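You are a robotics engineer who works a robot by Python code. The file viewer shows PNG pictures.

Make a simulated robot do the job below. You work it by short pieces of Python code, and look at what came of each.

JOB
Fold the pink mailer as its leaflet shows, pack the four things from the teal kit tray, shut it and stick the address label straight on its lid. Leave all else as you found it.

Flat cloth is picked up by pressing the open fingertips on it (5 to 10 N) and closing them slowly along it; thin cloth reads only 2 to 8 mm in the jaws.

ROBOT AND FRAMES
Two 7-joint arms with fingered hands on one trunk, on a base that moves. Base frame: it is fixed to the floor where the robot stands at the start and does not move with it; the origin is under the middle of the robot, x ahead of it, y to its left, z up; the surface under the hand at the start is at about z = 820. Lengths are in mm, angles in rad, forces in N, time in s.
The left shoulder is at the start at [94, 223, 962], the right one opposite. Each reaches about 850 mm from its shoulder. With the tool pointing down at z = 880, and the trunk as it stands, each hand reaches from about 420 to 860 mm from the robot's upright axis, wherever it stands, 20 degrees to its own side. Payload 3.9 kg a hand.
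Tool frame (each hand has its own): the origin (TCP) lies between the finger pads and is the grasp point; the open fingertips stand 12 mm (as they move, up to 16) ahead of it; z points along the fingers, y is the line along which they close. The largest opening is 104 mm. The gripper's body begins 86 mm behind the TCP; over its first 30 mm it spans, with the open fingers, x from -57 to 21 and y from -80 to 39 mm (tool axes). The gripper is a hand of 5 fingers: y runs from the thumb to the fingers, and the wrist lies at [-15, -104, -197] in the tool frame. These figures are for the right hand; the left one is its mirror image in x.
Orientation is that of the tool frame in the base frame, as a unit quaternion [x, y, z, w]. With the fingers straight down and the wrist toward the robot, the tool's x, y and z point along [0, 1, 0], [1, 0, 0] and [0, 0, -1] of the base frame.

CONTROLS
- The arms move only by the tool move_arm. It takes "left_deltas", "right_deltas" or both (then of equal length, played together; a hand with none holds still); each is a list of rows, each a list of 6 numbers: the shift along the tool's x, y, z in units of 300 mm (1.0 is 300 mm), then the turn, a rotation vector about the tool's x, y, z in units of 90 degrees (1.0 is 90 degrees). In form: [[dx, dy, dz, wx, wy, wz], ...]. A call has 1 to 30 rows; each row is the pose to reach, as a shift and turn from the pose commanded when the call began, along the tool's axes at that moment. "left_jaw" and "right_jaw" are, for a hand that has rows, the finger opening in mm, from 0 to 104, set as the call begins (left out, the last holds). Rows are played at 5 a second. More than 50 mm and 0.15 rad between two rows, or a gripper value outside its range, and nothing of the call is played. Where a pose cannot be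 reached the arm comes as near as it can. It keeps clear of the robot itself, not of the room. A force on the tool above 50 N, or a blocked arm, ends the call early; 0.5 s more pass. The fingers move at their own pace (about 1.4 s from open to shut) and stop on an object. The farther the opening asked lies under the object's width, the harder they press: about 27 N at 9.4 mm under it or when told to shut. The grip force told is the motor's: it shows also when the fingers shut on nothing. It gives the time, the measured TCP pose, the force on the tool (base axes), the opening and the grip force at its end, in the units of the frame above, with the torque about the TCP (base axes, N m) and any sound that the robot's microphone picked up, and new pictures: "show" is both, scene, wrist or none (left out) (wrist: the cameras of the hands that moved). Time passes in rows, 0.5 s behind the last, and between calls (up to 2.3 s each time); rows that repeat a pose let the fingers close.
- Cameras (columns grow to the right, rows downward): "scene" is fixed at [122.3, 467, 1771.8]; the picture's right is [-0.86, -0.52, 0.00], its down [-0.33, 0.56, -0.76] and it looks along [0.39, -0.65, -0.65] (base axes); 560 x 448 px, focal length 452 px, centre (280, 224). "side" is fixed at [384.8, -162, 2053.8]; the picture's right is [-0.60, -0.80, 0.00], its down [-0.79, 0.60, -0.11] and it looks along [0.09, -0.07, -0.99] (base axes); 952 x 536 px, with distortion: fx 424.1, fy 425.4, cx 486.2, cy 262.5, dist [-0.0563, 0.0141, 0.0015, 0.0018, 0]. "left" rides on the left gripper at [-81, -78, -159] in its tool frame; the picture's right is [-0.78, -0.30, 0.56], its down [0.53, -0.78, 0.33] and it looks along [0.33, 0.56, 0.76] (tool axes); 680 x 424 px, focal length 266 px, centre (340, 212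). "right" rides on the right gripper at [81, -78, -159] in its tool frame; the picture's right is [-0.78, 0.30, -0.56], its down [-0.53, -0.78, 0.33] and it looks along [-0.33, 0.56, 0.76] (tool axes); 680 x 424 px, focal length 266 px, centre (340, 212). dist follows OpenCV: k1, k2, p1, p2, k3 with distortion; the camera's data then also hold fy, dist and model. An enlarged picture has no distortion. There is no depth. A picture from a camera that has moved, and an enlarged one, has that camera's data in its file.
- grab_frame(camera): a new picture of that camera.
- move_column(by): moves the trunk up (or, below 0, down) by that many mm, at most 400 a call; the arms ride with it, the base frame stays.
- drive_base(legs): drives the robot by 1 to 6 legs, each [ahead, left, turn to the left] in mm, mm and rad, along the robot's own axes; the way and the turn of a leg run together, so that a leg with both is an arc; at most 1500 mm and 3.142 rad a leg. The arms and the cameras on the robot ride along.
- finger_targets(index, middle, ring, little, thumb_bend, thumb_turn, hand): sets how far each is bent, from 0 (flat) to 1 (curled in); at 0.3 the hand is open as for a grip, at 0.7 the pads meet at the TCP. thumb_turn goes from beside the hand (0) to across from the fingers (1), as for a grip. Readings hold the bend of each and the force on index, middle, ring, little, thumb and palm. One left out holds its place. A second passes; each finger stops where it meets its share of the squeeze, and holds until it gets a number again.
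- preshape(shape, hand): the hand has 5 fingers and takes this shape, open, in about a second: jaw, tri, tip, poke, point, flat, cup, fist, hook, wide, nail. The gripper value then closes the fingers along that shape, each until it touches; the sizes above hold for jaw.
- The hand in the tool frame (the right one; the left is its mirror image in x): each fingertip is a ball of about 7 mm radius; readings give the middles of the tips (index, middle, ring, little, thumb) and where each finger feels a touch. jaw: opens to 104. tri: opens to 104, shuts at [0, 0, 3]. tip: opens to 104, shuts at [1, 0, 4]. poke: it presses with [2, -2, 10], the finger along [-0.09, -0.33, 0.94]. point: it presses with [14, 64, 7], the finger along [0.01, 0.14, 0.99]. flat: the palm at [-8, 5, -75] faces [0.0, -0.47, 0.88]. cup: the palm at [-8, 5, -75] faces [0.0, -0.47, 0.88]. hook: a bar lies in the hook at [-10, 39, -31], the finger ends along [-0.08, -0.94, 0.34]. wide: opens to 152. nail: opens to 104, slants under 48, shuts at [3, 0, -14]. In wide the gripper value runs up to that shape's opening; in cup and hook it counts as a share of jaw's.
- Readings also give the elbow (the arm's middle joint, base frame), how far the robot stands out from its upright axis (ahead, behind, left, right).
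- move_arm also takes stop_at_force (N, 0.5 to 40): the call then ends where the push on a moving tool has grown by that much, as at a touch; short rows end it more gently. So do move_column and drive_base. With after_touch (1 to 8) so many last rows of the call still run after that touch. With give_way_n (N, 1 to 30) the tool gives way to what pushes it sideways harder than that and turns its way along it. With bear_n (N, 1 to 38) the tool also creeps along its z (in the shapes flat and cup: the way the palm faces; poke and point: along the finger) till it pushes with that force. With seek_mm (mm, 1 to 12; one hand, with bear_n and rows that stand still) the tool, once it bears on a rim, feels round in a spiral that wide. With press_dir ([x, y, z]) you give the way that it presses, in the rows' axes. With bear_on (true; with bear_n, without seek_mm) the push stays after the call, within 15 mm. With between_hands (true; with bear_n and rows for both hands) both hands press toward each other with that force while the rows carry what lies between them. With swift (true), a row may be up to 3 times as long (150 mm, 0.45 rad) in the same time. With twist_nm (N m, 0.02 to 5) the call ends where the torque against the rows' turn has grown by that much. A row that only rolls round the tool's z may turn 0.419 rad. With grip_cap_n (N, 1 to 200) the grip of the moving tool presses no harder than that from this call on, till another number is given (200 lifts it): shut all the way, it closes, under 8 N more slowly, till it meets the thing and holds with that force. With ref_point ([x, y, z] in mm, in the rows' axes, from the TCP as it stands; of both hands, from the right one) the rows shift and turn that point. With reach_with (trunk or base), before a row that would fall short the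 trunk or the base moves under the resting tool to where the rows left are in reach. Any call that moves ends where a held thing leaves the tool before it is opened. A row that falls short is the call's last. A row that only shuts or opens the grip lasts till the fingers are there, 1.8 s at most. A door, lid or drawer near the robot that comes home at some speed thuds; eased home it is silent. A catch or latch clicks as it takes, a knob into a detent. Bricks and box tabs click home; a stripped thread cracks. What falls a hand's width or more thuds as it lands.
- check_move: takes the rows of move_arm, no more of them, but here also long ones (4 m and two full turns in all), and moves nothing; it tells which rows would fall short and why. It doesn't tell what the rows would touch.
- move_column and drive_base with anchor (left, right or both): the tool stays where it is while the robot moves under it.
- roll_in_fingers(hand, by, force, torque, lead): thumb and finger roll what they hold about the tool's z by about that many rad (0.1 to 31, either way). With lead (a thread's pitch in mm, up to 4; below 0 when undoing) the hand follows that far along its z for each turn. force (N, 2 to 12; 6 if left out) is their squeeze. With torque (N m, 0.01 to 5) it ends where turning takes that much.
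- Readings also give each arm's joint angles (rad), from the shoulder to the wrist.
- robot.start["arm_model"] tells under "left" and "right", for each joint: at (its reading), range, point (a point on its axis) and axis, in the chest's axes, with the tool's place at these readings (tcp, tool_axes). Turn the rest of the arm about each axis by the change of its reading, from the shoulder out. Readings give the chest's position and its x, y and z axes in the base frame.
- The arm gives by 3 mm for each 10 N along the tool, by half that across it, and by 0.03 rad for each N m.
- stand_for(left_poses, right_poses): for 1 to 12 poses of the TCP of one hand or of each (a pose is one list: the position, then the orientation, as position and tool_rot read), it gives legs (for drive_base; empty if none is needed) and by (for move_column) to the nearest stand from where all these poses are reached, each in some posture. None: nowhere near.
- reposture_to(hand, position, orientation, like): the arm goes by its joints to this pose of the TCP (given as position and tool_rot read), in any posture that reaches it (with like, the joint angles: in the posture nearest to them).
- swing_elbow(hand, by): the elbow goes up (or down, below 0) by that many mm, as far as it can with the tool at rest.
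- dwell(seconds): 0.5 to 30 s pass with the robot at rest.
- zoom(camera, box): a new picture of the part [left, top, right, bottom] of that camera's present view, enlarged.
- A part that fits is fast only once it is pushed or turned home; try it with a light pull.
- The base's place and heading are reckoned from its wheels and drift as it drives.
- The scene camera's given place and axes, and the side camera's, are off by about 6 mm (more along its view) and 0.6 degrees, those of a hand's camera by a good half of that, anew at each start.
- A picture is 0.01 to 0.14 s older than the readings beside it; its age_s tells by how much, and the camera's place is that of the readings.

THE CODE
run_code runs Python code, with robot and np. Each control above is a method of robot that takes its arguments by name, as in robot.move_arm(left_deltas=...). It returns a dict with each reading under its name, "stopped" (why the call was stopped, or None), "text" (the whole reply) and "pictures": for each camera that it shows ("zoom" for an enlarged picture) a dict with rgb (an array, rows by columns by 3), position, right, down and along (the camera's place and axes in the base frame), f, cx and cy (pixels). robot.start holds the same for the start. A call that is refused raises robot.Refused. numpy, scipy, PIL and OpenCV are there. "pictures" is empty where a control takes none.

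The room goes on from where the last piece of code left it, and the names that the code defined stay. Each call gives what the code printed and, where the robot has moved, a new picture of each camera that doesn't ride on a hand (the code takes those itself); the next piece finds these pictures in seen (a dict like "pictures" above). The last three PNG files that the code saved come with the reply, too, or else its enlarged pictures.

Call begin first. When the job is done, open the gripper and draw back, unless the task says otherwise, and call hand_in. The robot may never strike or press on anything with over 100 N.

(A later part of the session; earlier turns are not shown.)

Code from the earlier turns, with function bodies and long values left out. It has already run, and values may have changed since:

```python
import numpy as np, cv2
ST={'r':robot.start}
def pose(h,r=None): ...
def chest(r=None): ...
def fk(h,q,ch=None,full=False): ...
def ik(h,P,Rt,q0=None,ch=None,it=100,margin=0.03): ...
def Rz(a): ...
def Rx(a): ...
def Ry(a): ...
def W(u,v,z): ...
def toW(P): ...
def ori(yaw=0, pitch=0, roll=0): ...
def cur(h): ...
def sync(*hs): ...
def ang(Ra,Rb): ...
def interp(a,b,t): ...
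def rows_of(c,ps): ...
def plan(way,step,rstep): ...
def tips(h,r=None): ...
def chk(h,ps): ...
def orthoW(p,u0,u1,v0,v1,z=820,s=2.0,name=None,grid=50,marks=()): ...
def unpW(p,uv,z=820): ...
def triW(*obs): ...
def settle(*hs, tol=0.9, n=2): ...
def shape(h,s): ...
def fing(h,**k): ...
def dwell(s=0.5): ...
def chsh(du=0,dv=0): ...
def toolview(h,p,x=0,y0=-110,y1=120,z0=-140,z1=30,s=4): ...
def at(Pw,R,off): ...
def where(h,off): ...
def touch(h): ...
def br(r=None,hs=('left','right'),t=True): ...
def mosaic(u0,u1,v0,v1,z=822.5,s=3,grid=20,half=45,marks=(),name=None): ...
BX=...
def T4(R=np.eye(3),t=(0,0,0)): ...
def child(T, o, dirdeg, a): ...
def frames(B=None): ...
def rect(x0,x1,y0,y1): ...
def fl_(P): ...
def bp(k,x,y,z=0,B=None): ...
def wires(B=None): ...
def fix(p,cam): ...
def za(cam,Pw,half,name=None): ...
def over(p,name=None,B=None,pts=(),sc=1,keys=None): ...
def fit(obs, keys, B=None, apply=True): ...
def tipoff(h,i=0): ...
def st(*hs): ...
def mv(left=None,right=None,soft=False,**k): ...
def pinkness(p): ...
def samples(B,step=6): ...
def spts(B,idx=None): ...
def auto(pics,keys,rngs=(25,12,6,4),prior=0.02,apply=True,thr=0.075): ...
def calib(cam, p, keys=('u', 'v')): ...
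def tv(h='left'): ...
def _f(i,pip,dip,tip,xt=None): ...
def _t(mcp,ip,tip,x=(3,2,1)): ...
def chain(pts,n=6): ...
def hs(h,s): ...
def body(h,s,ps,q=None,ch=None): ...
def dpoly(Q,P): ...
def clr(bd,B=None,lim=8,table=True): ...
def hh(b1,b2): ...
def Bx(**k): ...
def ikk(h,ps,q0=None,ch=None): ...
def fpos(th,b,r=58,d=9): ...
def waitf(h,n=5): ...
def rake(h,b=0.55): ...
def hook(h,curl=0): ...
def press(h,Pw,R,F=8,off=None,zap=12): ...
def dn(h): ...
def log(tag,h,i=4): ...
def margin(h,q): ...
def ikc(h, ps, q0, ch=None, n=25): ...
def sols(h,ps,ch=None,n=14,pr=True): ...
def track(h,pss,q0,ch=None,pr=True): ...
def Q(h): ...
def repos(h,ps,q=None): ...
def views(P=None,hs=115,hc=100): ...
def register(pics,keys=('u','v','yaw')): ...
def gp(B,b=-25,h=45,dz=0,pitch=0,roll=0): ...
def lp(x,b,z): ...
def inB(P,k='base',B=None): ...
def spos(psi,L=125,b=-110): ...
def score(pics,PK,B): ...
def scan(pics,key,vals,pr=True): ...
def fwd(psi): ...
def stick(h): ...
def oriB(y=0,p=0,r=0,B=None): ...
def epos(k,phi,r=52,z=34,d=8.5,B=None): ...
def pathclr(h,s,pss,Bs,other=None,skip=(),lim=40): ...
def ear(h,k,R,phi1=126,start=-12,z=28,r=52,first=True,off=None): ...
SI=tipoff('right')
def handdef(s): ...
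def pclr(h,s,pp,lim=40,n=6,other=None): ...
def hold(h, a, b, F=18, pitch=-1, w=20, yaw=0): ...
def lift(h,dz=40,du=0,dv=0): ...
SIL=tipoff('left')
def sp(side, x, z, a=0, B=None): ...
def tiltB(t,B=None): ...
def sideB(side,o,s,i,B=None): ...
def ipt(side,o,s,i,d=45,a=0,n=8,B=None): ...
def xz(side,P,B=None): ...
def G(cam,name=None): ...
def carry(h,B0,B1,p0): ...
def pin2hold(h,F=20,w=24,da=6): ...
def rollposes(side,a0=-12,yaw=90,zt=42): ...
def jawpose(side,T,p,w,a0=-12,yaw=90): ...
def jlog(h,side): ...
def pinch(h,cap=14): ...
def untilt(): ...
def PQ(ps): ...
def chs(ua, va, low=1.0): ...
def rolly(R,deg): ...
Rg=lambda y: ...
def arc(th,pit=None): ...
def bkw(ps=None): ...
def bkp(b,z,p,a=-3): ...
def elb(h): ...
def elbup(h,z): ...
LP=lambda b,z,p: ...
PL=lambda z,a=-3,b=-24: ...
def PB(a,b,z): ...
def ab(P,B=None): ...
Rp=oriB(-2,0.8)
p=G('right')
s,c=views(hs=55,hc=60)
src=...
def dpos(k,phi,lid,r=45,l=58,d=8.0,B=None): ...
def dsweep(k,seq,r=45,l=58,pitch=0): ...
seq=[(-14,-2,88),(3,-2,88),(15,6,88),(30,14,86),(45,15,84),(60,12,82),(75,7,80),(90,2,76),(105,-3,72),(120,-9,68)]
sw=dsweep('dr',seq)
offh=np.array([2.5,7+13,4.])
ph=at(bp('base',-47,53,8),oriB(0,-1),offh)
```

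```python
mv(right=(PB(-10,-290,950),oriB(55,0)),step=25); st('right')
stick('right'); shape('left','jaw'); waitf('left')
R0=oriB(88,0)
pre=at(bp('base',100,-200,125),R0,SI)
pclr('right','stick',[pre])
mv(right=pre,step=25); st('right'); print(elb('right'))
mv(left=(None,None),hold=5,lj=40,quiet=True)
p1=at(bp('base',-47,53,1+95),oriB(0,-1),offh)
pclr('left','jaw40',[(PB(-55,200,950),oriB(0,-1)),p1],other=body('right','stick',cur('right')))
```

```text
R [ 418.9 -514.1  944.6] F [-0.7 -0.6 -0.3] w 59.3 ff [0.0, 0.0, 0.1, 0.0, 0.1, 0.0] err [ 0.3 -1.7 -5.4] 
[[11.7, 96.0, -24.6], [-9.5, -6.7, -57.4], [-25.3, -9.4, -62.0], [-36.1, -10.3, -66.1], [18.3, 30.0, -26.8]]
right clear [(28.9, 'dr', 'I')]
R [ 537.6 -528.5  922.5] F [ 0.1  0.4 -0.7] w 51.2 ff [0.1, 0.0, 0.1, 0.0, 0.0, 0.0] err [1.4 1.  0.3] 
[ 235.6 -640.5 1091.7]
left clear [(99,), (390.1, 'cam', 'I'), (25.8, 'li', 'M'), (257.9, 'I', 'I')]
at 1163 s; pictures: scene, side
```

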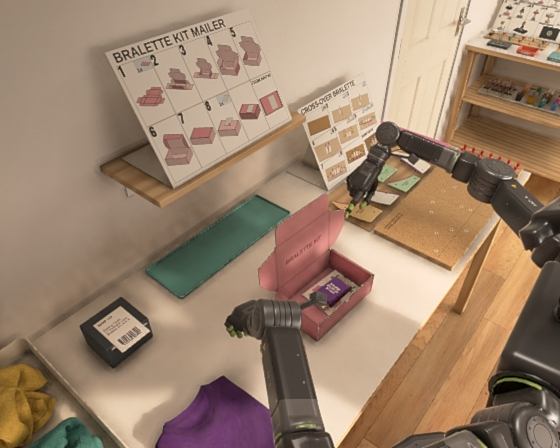

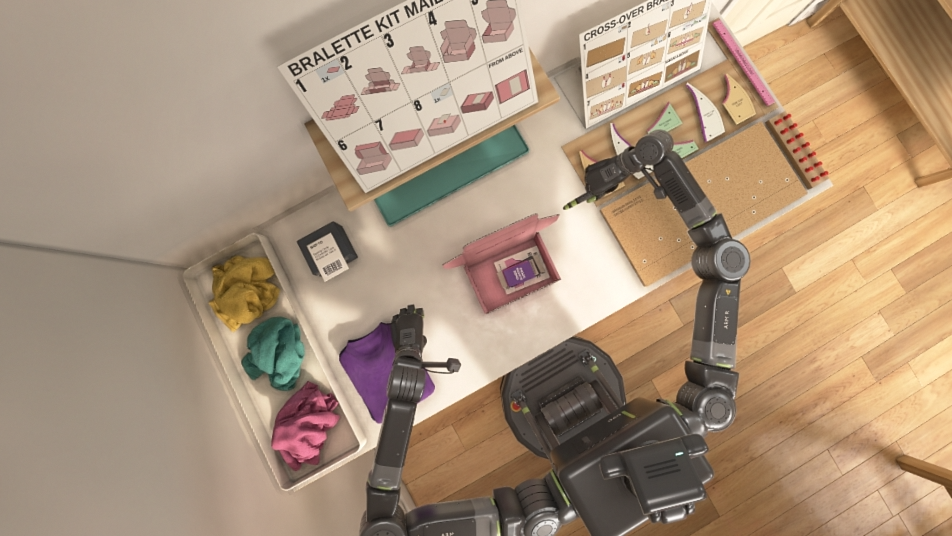

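```python
mv(left=[(PB(-55,200,950),oriB(0,-1)),p1],step=25,lj=32,hold=2); st('left')
P=bp('base',-47,53,1)
mv(left=at(P+[0,0,45],oriB(0,-1),offh),step=12); st('left'); br(hs=['left'])
print(ab(tips('left')))
over(G('left'),'a.png',sc=1.5); s,c=views(hs=60,hc=70); over(s,'b.png',pts=tips('left'))
```

```text
L [ 390.  -167.9  924.8] F [ 0.  -0.3 -0.1] w 32.0 ff [0.0, 0.1, 0.0, 0.2, 0.0, 0.2] err [-2.9  0.2  3. ] 
L [ 393.3 -168.1  870.8] F [ 0.3 -0.7 -0.5] w 32.0 ff [0.0, 0.0, 0.0, 0.0, 0.0, 0.1] err [ 0.4  0.1 -1. ] 
L [ 393.6 -168.3  871.2] F [-0.1  0.  -0.3] w 32.0 ff [0.1, 0.0, 0.0, 0.1, 0.0, 0.1] err [ 0.7 -0.2 -0.6] 
[[-43.4  44.   45.3]
 [-43.   61.6  46. ]
 [-42.2  77.   48.1]
 [-39.7  93.3  61.2]
 [-90.6  51.   47.1]]
at 1169 s; pictures: scene, side, a.png, b.png
```

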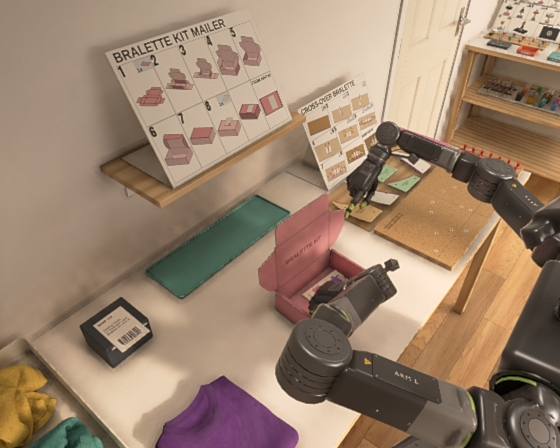

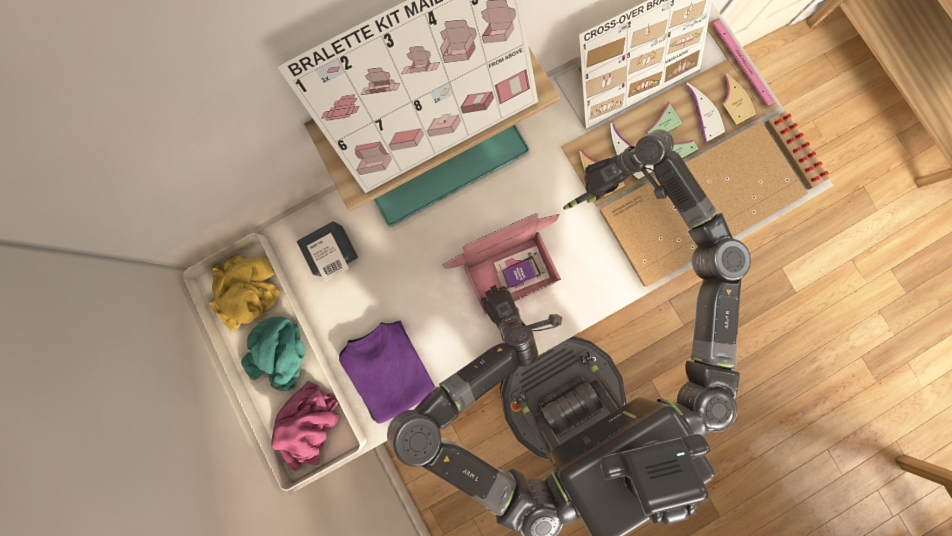

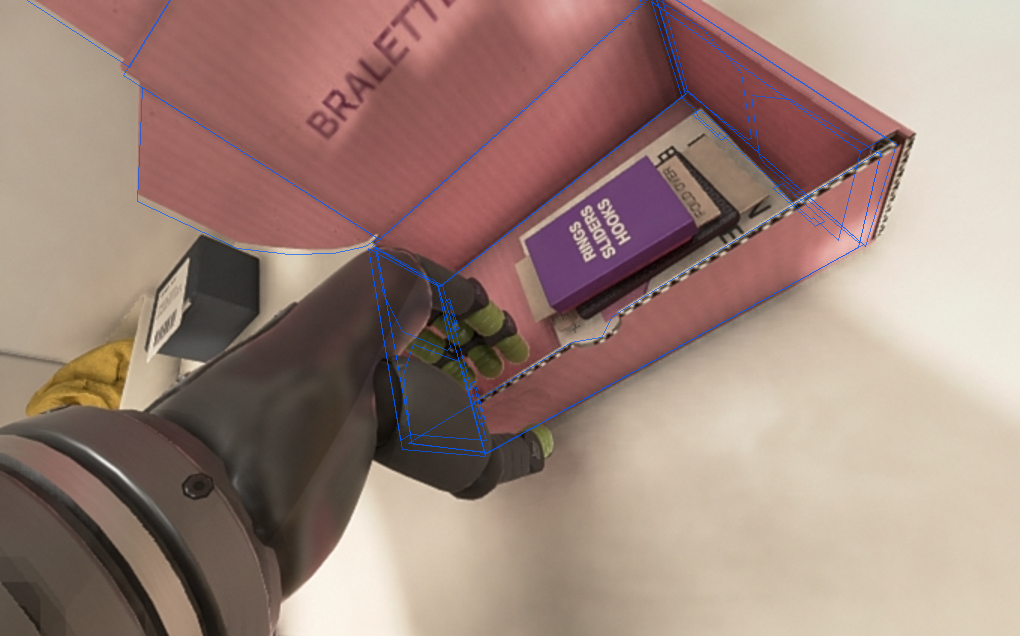

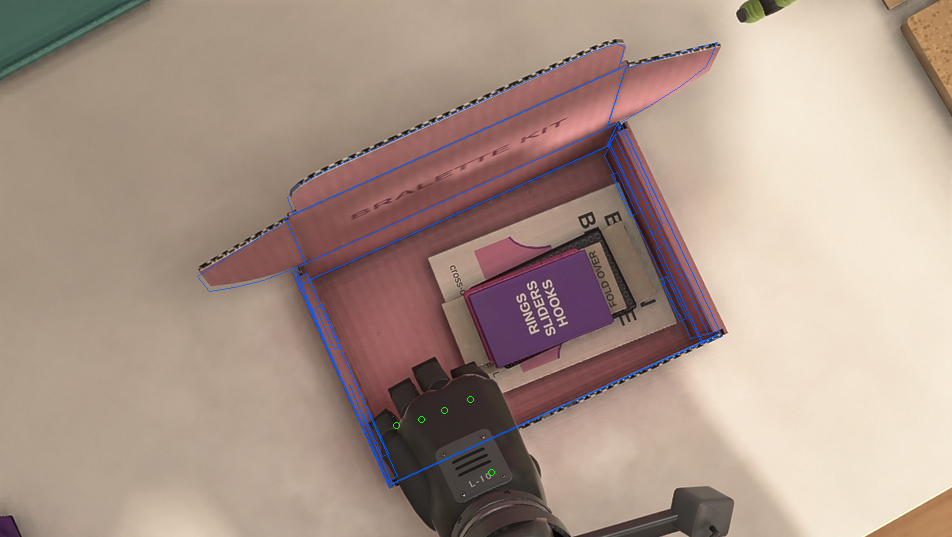

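```python
Rh=oriB(0,-1)
mv(left=(None,None),hold=3,lj=26,quiet=True)
mv(left=at(P+[0,0,16],Rh,offh),step=8,quiet=True)
mv(left=at(P,Rh,offh),step=2,stop_at_force=3)
mv(left=(None,None),hold=8,bear_n=25,bear_on=True,press_dir=dn('left'))
print(ab(tips('left')))
mv(right=sw[0][0],step=12); st('right')
s,c=views(P=bp('base',30,-50,60),hs=60,hc=70); over(s,'b.png',pts=tips('right')[:1]); over(G('right'),'a.png',sc=1.5)
```

```text
L [ 393.9 -167.9  835.7] F [-0.8  0.6  0.7] w 26.7 ff [0.5, 0.0, 0.0, 0.0, 0.0, 0.0]   touch I:[-10.3  19.7  12. ]@[ 412.4 -179.8  823.4]
  STOP: stopped in row 5 (left hand): the force on the tool changed by as much as was asked; the commanded pose now li
L [ 396.7 -167.4  834.5] F [ 0.5  3.  21.2] w 25.7 ff [21.6, 2.4, 0.0, 0.0, 0.1, 0.0]   touch I:[-10.   18.8  12.3]@[ 414.6 -179.1  822.4] M:[ 7.  19.3 12.2]@[ 416.6 -162.2  822.4]
[[-45.2  45.7   9. ]
 [-42.3  62.7   9. ]
 [-41.8  78.7  12. ]
 [-40.2  93.8  24.2]
 [-84.   50.9  10. ]]
R [ 537.1 -473.   924.3] F [0.7 0.1 0.9] w 51.2 ff [0.0, 0.0, 0.1, 0.0, 0.1, 0.0] err [-1.9  1.3  2.3]
at 1179 s; pictures: scene, side, b.png, a.png
```

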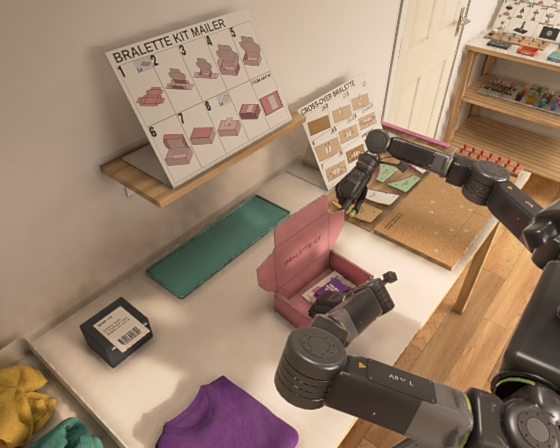

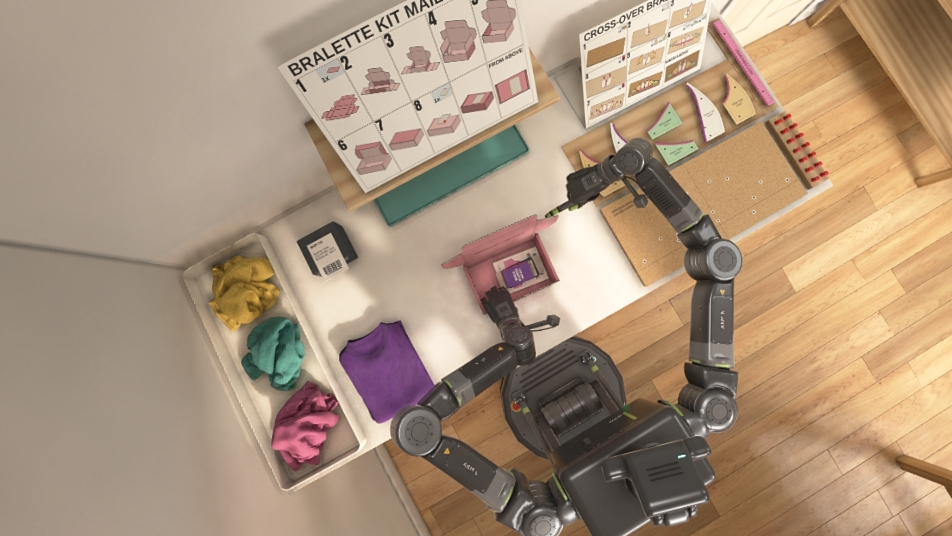

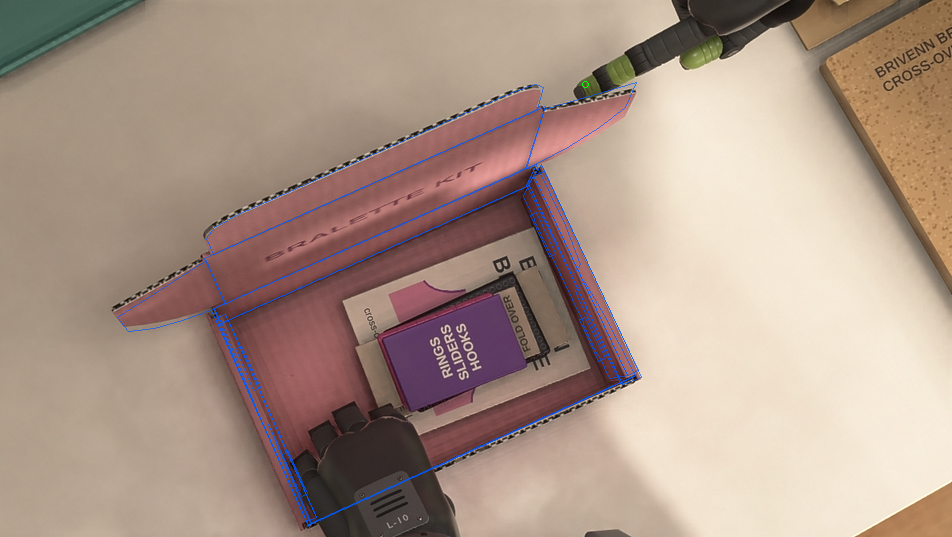

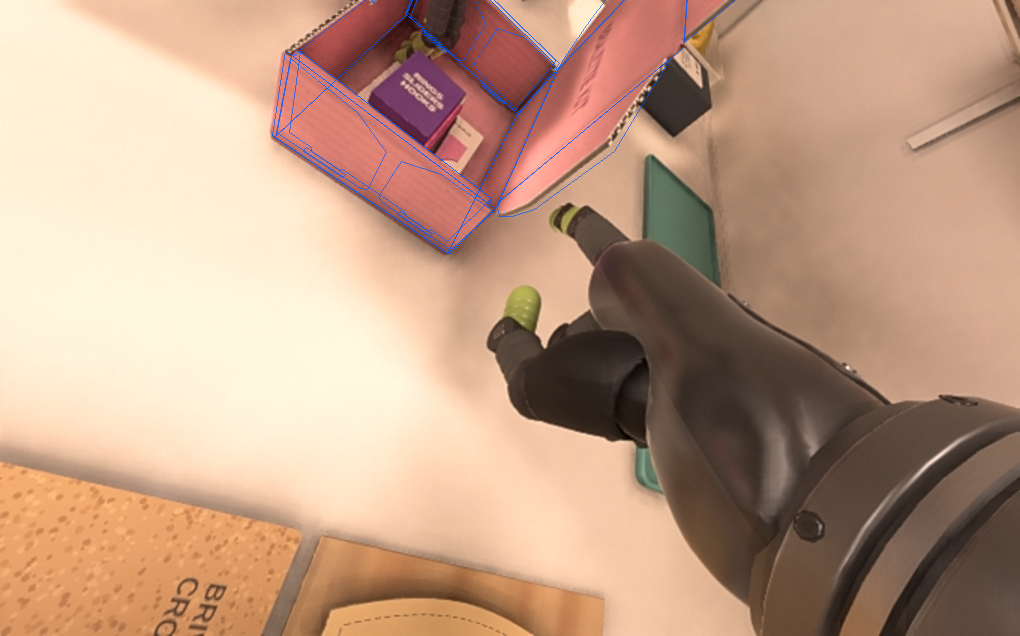

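```python
s,c=views(hs=75,hc=75)
auto([s],['u','v','yaw'],rngs=(8,5,4))
sw=dsweep('dr',seq)
for i in (1,2,3):
    mv(right=sw[i][0],step=6,hold=2,quiet=True); log(seq[i],'right',0)
BX.update(dr=30,lid=12)
s,c=views(P=bp('base',30,-30,60),hs=65,hc=70); pr=G('right')
scan([s,pr],'lid',np.arange(-4,30,2)); scan([s,pr],'dr',np.arange(0,60,3)); auto([s,pr],['lid','dr'],rngs=(8,5,4))
over(s,'b.png',pts=tips('right')[:1]); over(pr,'a.png',sc=1.5)
```

```text
fit {'u': 455.2, 'v': -218.7, 'yaw': -5.7} med res 0.65 [361]
(3, -2, 88) [ 526.  -377.5  947.7] F [-0.   0.4  0.1] [0.3, 0.1, 0.0, 0.1, 0.0, 0.0] | other [-0.4  3.  24.6] []
(15, 6, 88) [ 507.3 -373.1  949.9] F [ 1.2 -0.7 -0.1] [1.4, 0.1, 0.1, 0.1, 0.0, 0.0] | other [ 0.2  3.1 24.7] [('I', [18.9, 107.5, -29.4])]
(30, 14, 86) [ 500.6 -366.5  950.8] F [ 1.6 -1.   0.4] [2.2, 0.0, 0.1, 0.0, 0.1, 0.0] | other [ 0.6  2.  24.2] [('I', [7.8, 108.8, -31.3])]
scan lid 12.0
scan dr 21.0
fit {'lid': 12.4, 'dr': 19.7} med res 0.83 [344, 165]
at 1183 s; pictures: scene, side, b.png, a.png
```

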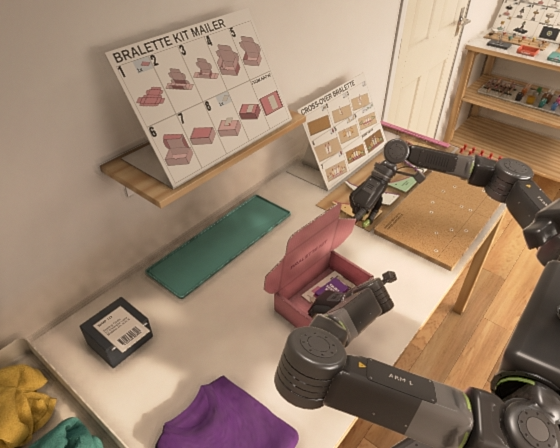

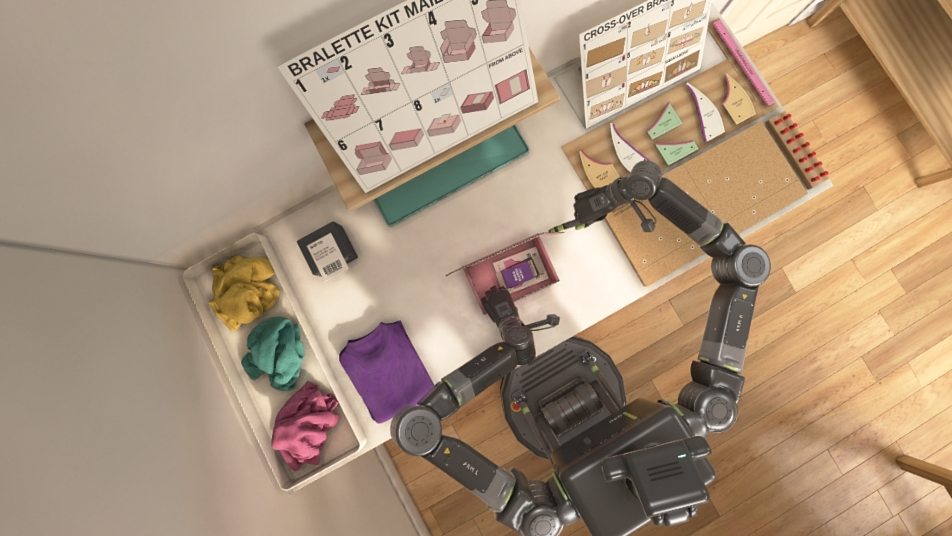

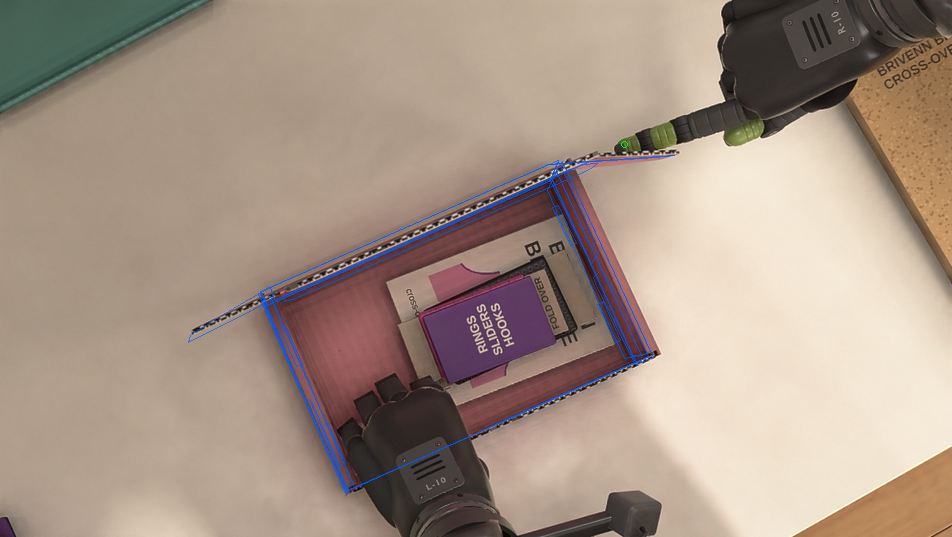

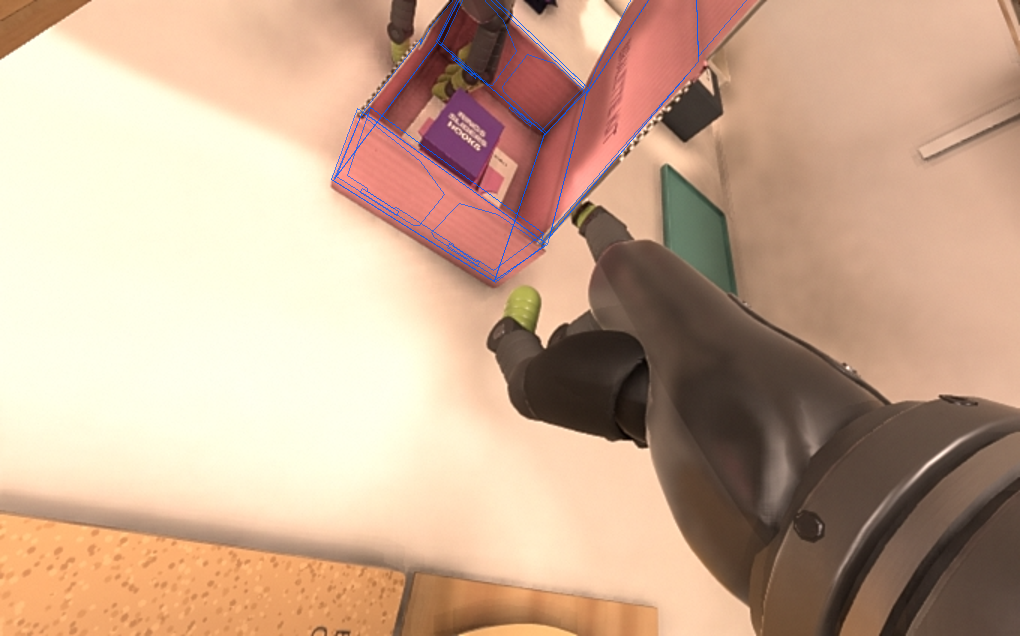

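```python
BX['v']=-221.0
src='''
def dstep(h,k,phi,lid,y,r=45,l=58,step=6,pitch=0):
    g=1 if k=='dr' else -1
    P,B=dpos(k,phi,lid,r,l); mv(quiet=True,step=step,hold=2,**{h:at(P,oriB(g*y,pitch),tipoff(h))}); log((phi,lid),h,0)
def dlook(h,k,phi,lid,save=True):
    BX[k]=phi; BX['lid']=lid
    s,c=views(P=bp('base',30,(-30 if k=='dr' else 30),60),hs=65,hc=70); pr=G(h)
    scan([s,pr],'lid',np.arange(lid-16,lid+17,2),pr=False); scan([s,pr],k,np.arange(phi-30,phi+31,3),pr=False); auto([s,pr],['lid',k],rngs=(8,5,4))
    F=frames()[k]; print('   tip in flap frame',(tips(h)[0]-F[:3,3])@F[:3,:3],'off',tipoff(h))
    if save: over(s,'b.png',pts=tips(h)[:1]); over(pr,'a.png',sc=1.5)
    return s,pr
'''
open('h24.py','a').write(src); exec(src)
dstep('right','dr',32,16,92); dstep('right','dr',45,17,92)
s,pr=dlook('right','dr',45,17)
```

```text
(32, 16) [ 476.9 -375.6  931. ] F [ 0.3 -0.4  0.1] [0.1, 0.1, 0.1, 0.0, 0.0, 0.0] | other [ 1.   1.9 24.2] []
(45, 17) [ 476.3 -365.2  938.6] F [0.1 0.  0.1] [0.1, 0.1, 0.1, 0.1, 0.1, 0.0] | other [ 1.   1.8 24.1] []
fit {'lid': 4.6, 'dr': 16.5} med res 1.39 [362, 141]
   tip in flap frame [47.5 50.1 25.1] off [ 12.5  96.1 -23.7]
at 1188 s; pictures: scene, side, b.png, a.png
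```

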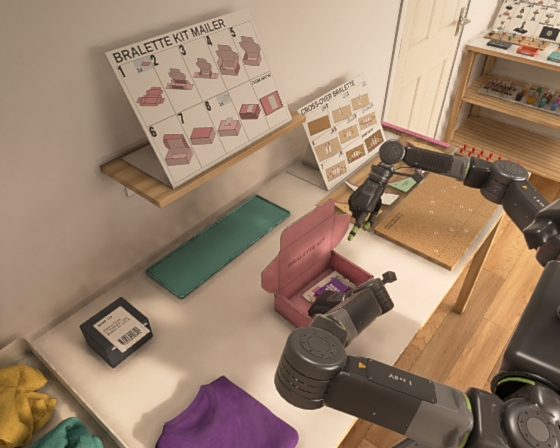

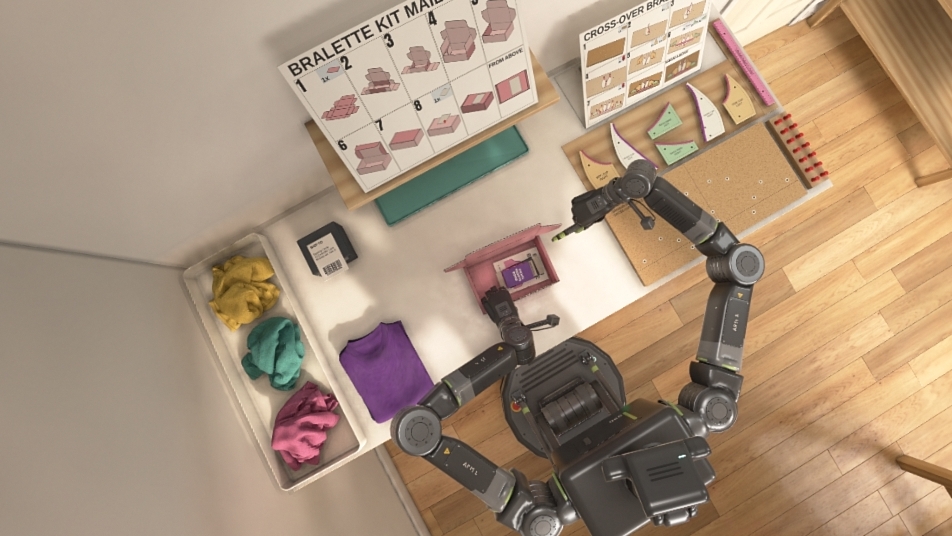

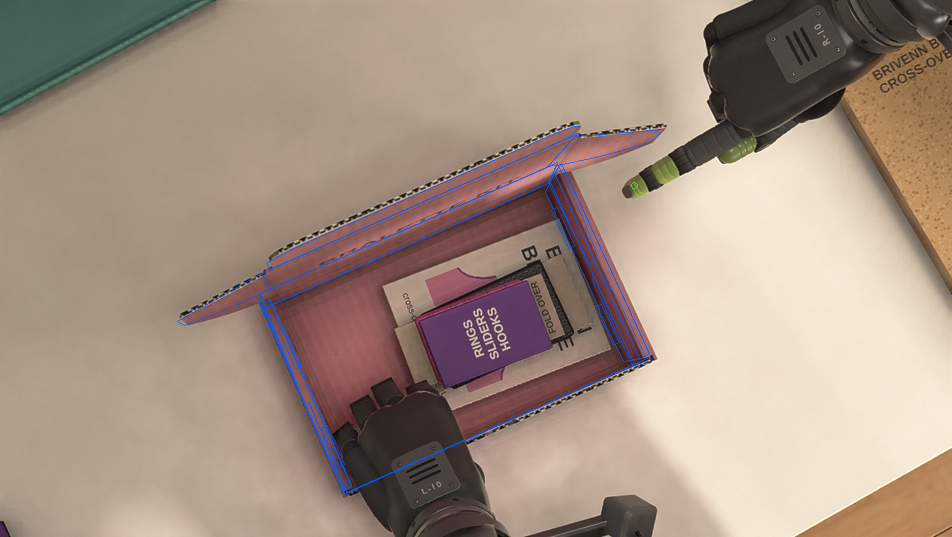

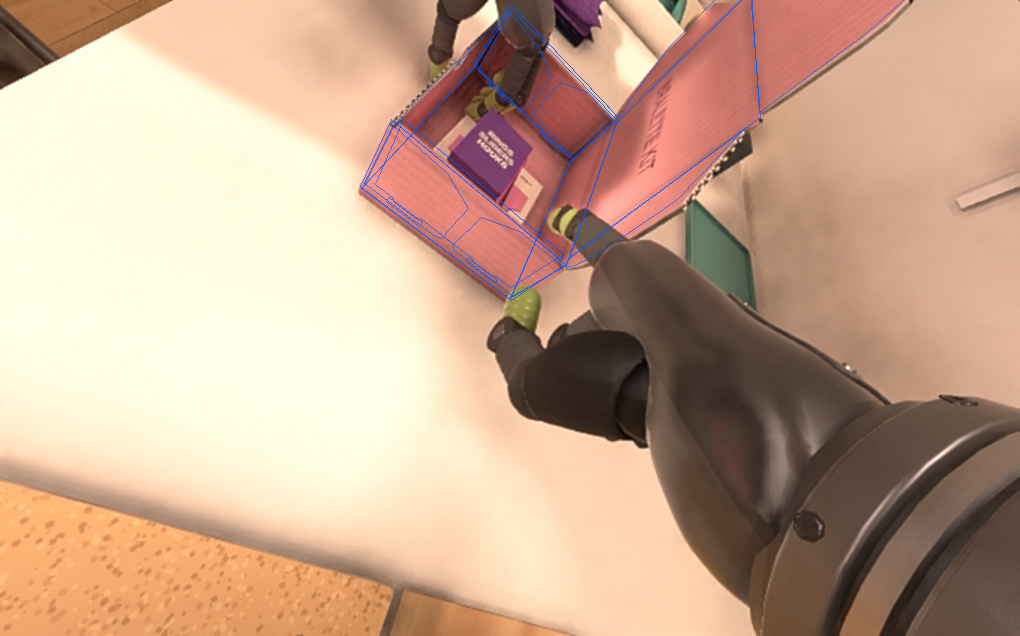

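```python
PI=np.array([14,63,0.])
for yaw,roll in ((15,75),(30,75),(45,75),(30,65),(45,65)):
    print('yaw',yaw,'roll',roll)
    R=oriB(yaw,0,roll)
    pss=[at(dpos('dr',phi,lid,r=44,l=68)[0],R,PI) for phi,lid in ((0,4),(45,17),(90,4),(120,-8))]
    sols('right',pss[1],n=10)
    print('  track'); track('right',[interp(cur('right'),pss[0],t) for t in (.25,.5,.75)]+pss,Q('right'))
```

```text
yaw 15 roll 75
    0.50  0.87 -0.27  1.84  1.91 -0.84  0.51 m 0.67 elbow [  68.  -687.   888.1]
    1.76  1.21 -2.00  1.84  0.22  0.43  2.56 m 0.44 elbow [ 103.9 -740.2 1081.3]
    0.47  0.78 -0.17  1.84 -1.32  0.93 -2.59 m 0.41 elbow [  69.  -667.9  866.5]
    2.01  1.15 -2.34  1.84 -2.60 -0.48 -0.85 m 0.23 elbow [ 116.7 -732.3 1114.5]
  track
    1.47  0.82 -1.14  1.17  2.13 -1.42 -0.80 m 0.59 elbow [ 204.6 -665.6 1037.1]
    1.24  0.83 -0.86  1.23  2.14 -1.34 -0.44 m 0.67 elbow [ 185.4 -671.   991.2]
    0.97  0.85 -0.61  1.41  2.12 -1.14 -0.04 m 0.74 elbow [ 150.3 -678.6  945.5]
    0.72  0.88 -0.46  1.65  2.03 -0.84  0.41 m 0.83 elbow [ 106.4 -687.2  913.3]
    0.52  0.92 -0.34  1.84  1.97 -0.78  0.48 m 0.67 elbow [  68.  -697.2  901.9]
    0.57  0.89 -0.39  1.89  1.86 -0.75  0.60 m 0.62 elbow [  79.8 -689.1  897.4]
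    0.67  0.83 -0.47  1.85  1.79 -0.74  0.66 m 0.66 elbow [ 105.6 -675.   896.2]
yaw 30 roll 75
    0.68  0.74 -0.28  1.55  2.04 -1.24  0.29 m 0.77 elbow [ 116.9 -657.5  883.9]
    1.76  1.08 -2.02  1.55  0.10  0.85  2.65 m 0.35 elbow [ 142.7 -719.6 1084.6]
    0.64  0.56 -0.05  1.55 -1.31  1.43 -2.78 m 0.22 elbow [ 125.9 -612.9  849.9]
    2.00  0.99 -2.38  1.55 -2.76 -0.89 -0.69 m 0.11 elbow [ 158.3 -705.8 1124.7]
  track
    1.52  0.77 -1.18  1.08  2.14 -1.50 -0.85 m 0.51 elbow [ 215.9 -654.5 1044.5]
    1.35  0.75 -0.95  1.04  2.17 -1.51 -0.55 m 0.50 elbow [ 211.2 -650.3 1007.7]
    1.14  0.75 -0.70  1.12  2.17 -1.43 -0.20 m 0.58 elbow [ 190.4 -653.   963.7]
    0.90  0.75 -0.47  1.31  2.14 -1.25  0.19 m 0.72 elbow [ 155.4 -656.   917.6]
    0.70  0.79 -0.35  1.55  2.10 -1.19  0.26 m 0.76 elbow [ 115.3 -668.2  895.2]
    0.72  0.76 -0.37  1.61  2.05 -1.14  0.33 m 0.82 elbow [ 122.5 -659.4  890.4]
    0.80  0.70 -0.42  1.56  2.00 -1.13  0.36 m 0.86 elbow [ 144.9 -644.   892.7]
yaw 45 roll 75
    0.95  0.70 -0.50  1.19  2.20 -1.53  0.07 m 0.48 elbow [ 172.2 -642.7  920.6]
    1.71  0.89 -1.97  1.19  0.05  1.26  2.66 m 0.34 elbow [ 191.9 -682.2 1076.4]
    1.92  0.79 -2.40  1.19 -2.78 -1.30 -0.67 m 0.09 elbow [ 208.8 -662.1 1120.5]
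    0.87  0.44 -0.03  1.19 -1.34  1.79 -2.95 m 0.05 elbow [ 186.4 -577.   876.2]
  track
    1.56  0.73 -1.24  1.00  2.15 -1.57 -0.92 m 0.44 elbow [ 227.2 -642.1 1053.4]
    1.48  0.65 -1.10  0.81  2.22 -1.67 -0.69 m 0.34 elbow [ 237.9 -623.3 1032.5]
    1.36  0.62 -0.92  0.75  2.25 -1.69 -0.40 m 0.32 elbow [ 235.  -617.1 1003. ]
    1.17  0.63 -0.66  0.86  2.24 -1.61 -0.05 m 0.39 elbow [ 215.2 -620.5  958.8]
    0.96  0.71 -0.54  1.19  2.23 -1.51  0.06 m 0.50 elbow [ 171.9 -646.   924.5]
    0.96  0.68 -0.53  1.26  2.19 -1.46  0.12 m 0.55 elbow [ 175.5 -637.5  918.4]
    1.02  0.62 -0.56  1.20  2.16 -1.45  0.13 m 0.56 elbow [ 195.4 -619.5  924.1]
yaw 30 roll 65
    0.76  0.83 -0.38  1.60  1.98 -1.20  0.29 m 0.80 elbow [ 121.4 -676.8  911.3]
    1.93  1.08 -2.13  1.60 -0.03  0.77  2.70 m 0.30 elbow [ 139.3 -720.2 1110.2]
    0.70  0.66 -0.15  1.60 -1.35  1.39 -2.79 m 0.22 elbow [ 130.  -637.   873.1]
    2.16  0.97 -2.50  1.60 -2.83 -0.79 -0.69 m 0.03 elbow [ 154.  -702.2 1154.8]
  track
    1.52  0.80 -1.20  1.13  2.11 -1.46 -0.84 m 0.55 elbow [ 211.7 -659.7 1047.4]
    1.38  0.79 -0.99  1.12  2.13 -1.45 -0.53 m 0.56 elbow [ 205.3 -659.4 1015.5]
    1.20  0.81 -0.79  1.21  2.13 -1.36 -0.19 m 0.64 elbow [ 186.6 -665.2  980.4]
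    0.99  0.83 -0.61  1.37  2.10 -1.20  0.18 m 0.76 elbow [ 157.4 -673.3  946. ]
    0.81  0.90 -0.49  1.60  2.06 -1.14  0.26 m 0.80 elbow [ 119.4 -689.3  928.3]
    0.82  0.85 -0.50  1.66  1.99 -1.10  0.34 m 0.86 elbow [ 128.8 -679.3  922.1]
    0.90  0.78 -0.54  1.60  1.94 -1.10  0.38 m 0.90 elbow [ 152.1 -662.7  923. ]
yaw 45 roll 65
    1.02  0.76 -0.59  1.26  2.15 -1.48  0.03 m 0.53 elbow [ 172.4 -657.3  941.1]
    1.80  0.92 -2.00  1.27 -0.08  1.17  2.67 m 0.34 elbow [ 184.6 -688.4 1095.3]
    0.90  0.36  0.09  1.27 -1.57  1.90 -2.97 m 0.03 elbow [ 198.  -557.   876.5]
    2.05  0.78 -2.50  1.26 -2.83 -1.20 -0.72 m 0.03 elbow [ 202.6 -661.5 1150. ]
  track
    1.56  0.75 -1.24  1.05  2.12 -1.53 -0.90 m 0.48 elbow [ 222.6 -648.1 1054.7]
    1.48  0.70 -1.10  0.92  2.17 -1.60 -0.67 m 0.40 elbow [ 230.  -634.9 1034.7]
    1.38  0.68 -0.95  0.88  2.20 -1.61 -0.40 m 0.40 elbow [ 227.  -631.2 1009.6]
    1.23  0.68 -0.75  0.95  2.20 -1.55 -0.09 m 0.45 elbow [ 212.2 -634.8  975.7]
    1.04  0.78 -0.64  1.26  2.18 -1.46  0.02 m 0.55 elbow [ 171.9 -661.4  947.1]
    1.03  0.75 -0.63  1.33  2.14 -1.41  0.09 m 0.60 elbow [ 177.4 -652.8  941.7]
    1.10  0.68 -0.66  1.26  2.11 -1.40  0.10 m 0.60 elbow [ 197.7 -634.2  946.5]
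at 1188 s; pictures: none, as the robot has not moved
```

```python
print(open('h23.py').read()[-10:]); 
import glob
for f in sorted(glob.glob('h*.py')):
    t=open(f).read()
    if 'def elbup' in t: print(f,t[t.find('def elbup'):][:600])
Rr=oriB(35,0,70)
p_out=at(bp('base',40,-215,135),cur('right')[1],SI)
mv(right=p_out,step=20,quiet=True)
shape('right','point'); waitf('right'); print(ST['r']['right_fingertips'])
p_pre=at(bp('base',95,-205,138),Rr,PI)
pclr('right','point',[p_pre],other=body('left','jaw26',cur('left')))
mv(right=p_pre,step=35,rstep=0.145); print(elb('right')); st('right'); print(elb('right'),Q('right'))
```

```text
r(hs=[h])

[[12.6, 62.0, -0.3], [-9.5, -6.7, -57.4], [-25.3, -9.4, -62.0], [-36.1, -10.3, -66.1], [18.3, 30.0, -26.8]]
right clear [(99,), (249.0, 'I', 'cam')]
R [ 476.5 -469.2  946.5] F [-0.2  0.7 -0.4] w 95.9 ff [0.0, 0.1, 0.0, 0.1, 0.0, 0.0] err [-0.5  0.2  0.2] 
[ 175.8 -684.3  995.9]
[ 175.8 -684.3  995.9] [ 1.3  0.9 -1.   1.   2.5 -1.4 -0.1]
at 1194 s; pictures: scene, side
```

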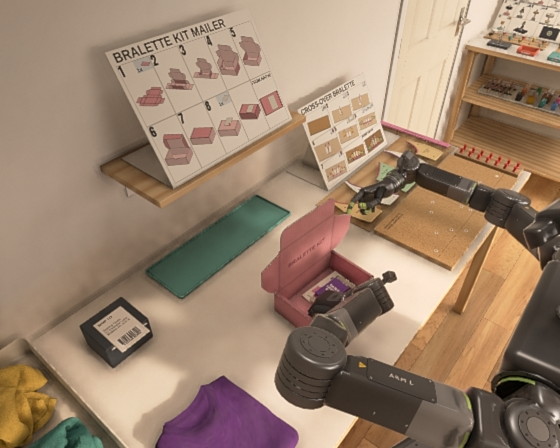

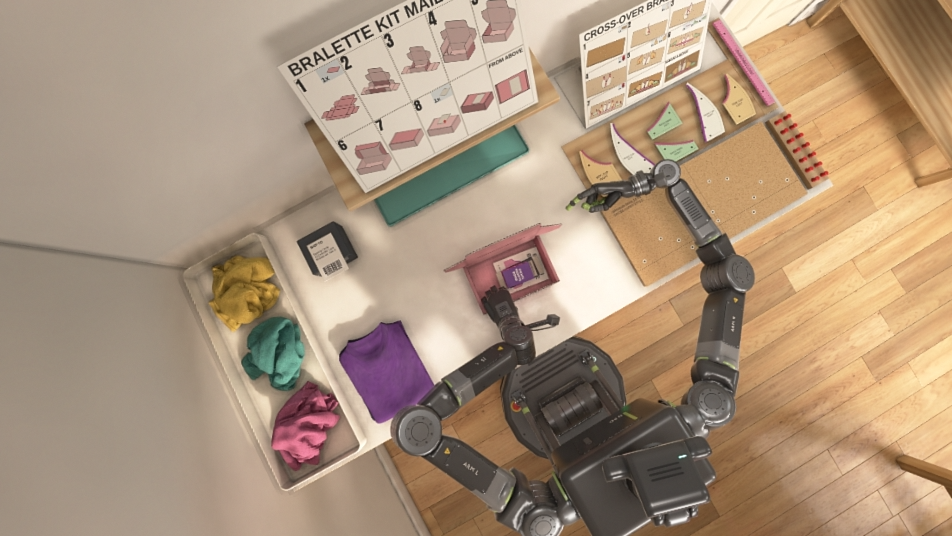

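```python
src='''
def dstep(h,k,phi,lid,R=None,r=44,l=68,step=8):
    R=cur(h)[1] if R is None else R
    P,B=dpos(k,phi,lid,r,l); off=np.array([12.6 if h=='right' else -12.6,62,0.])
    mv(quiet=True,step=step,hold=2,**{h:at(P,R,off)}); log((phi,lid),h,0); print('     elbow',elb(h),'off',tipoff(h))
'''
open('h24.py','a').write(src); exec(src)
dstep('right','dr',3,4,step=15)
dstep('right','dr',22,11); dstep('right','dr',38,16)
s,pr=dlook('right','dr',38,16)
```

```text
(3, 4) [ 519.8 -375.6  957.1] F [-0.2  0.1  0.2] [0.0, 0.0, 0.0, 0.1, 0.1, 0.1] | other [ 1.7  1.7 23.2] []
     elbow [ 175.  -682.5  988.5] off [12.6 62.  -0.3]
(22, 11) [ 500.2 -371.7  957.2] F [ 1.1 -0.1 -0.1] [1.0, 0.0, 0.1, 0.0, 0.0, 0.0] | other [ 2.5  2.  25.2] [('I', [14.3, 59.9, 4.3])]
     elbow [ 151.1 -696.3  987.3] off [14.1 64.9 -0.9]
(38, 16) [ 479.5 -367.3  952.9] F [ 2.2 -0.8  0.2] [2.1, 0.0, 0.0, 0.0, 0.1, 0.0] | other [ 1.5  1.  25.9] [('I', [15.1, 61.6, 5.4])]
     elbow [ 138.2 -707.2  987.1] off [13.8 62.8  0.5]
fit {'lid': 15.2, 'dr': 34.5} med res 1.45 [350, 237]
   tip in flap frame [45.2 69.3 -5.2] off [13.8 62.8  0.5]
at 1198 s; pictures: scene, side, b.png, a.png
```

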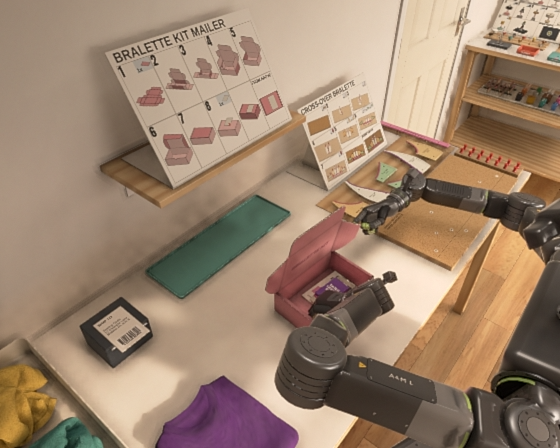

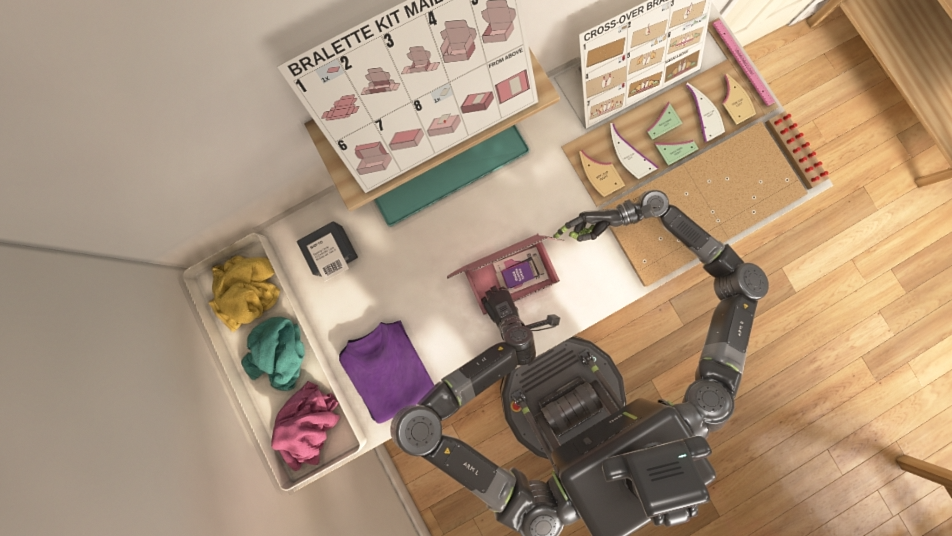

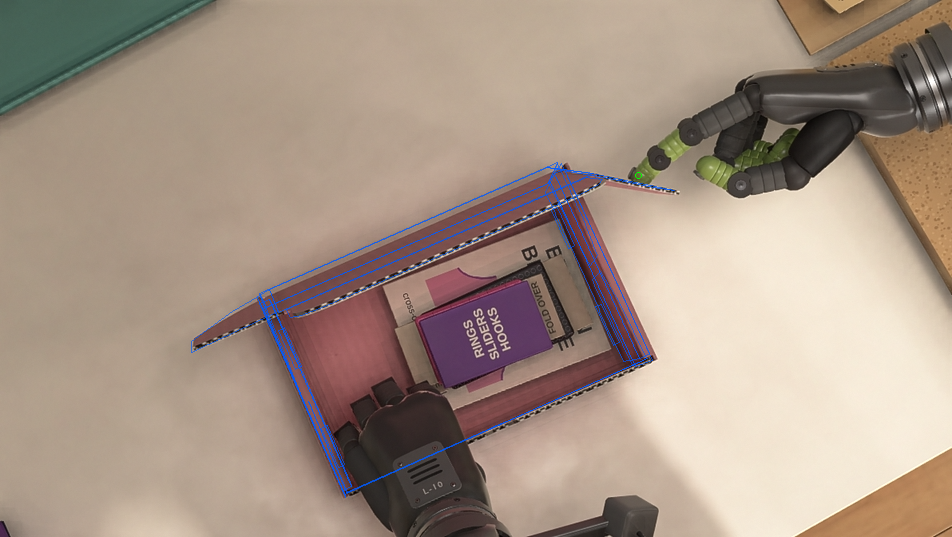

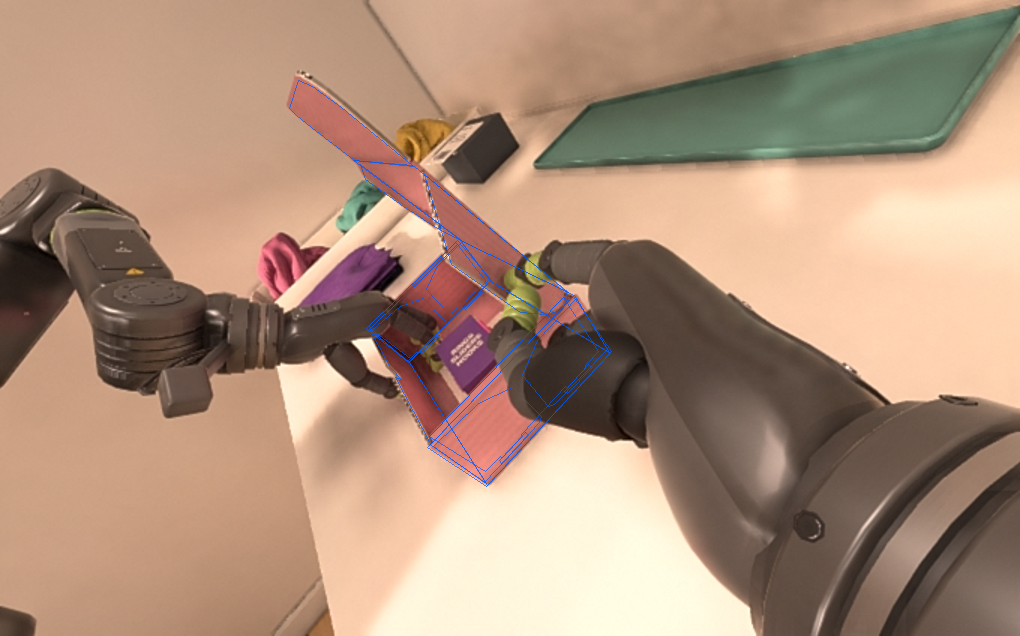

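```python
dstep('right','dr',52,16); dstep('right','dr',66,14,r=43)
s,pr=dlook('right','dr',64,14,save=False)
dstep('right','dr',80,min(BX['lid'],14)-3,r=43)
s,pr=dlook('right','dr',78,10)
```

```text
(52, 16) [ 471.6 -362.7  949.8] F [ 2.5 -1.  -0.3] [2.6, 0.0, 0.0, 0.1, 0.0, 0.1] | other [ 1.5  2.  25.2] [('I', [15.3, 62.4, 5.5])]
     elbow [ 134.8 -710.1  993.4] off [13.1 61.7  0.4]
(66, 14) [ 467.7 -352.   952.2] F [ 1.  -2.3 -0.4] [2.6, 0.0, 0.0, 0.1, 0.0, 0.0] | other [ 0.6  2.7 25.7] [('I', [18.6, 66.7, 5.5])]
     elbow [ 134.9 -708.8  992.1] off [14.6 61.8 -0.1]
fit {'lid': 14.3, 'dr': 68.0} med res 1.33 [366, 160]
   tip in flap frame [ 42.6  71.  -11. ] off [14.6 61.8 -0.1]
(80, 11) [ 467.  -343.4  952.9] F [ 1.4 -2.7 -0.7] [2.5, 0.0, 0.1, 0.1, 0.0, 0.0] | other [ 0.9  2.3 24.6] [('I', [19.3, 66.6, 5.5])]
     elbow [ 136.1 -706.9  990. ] off [14.6 61.8 -0.1]
fit {'lid': 13.0, 'dr': 80.6} med res 1.58 [362, 175]
   tip in flap frame [ 40.9  71.1 -11.1] off [14.6 61.8 -0.1]
at 1201 s; pictures: scene, side, b.png, a.png
```

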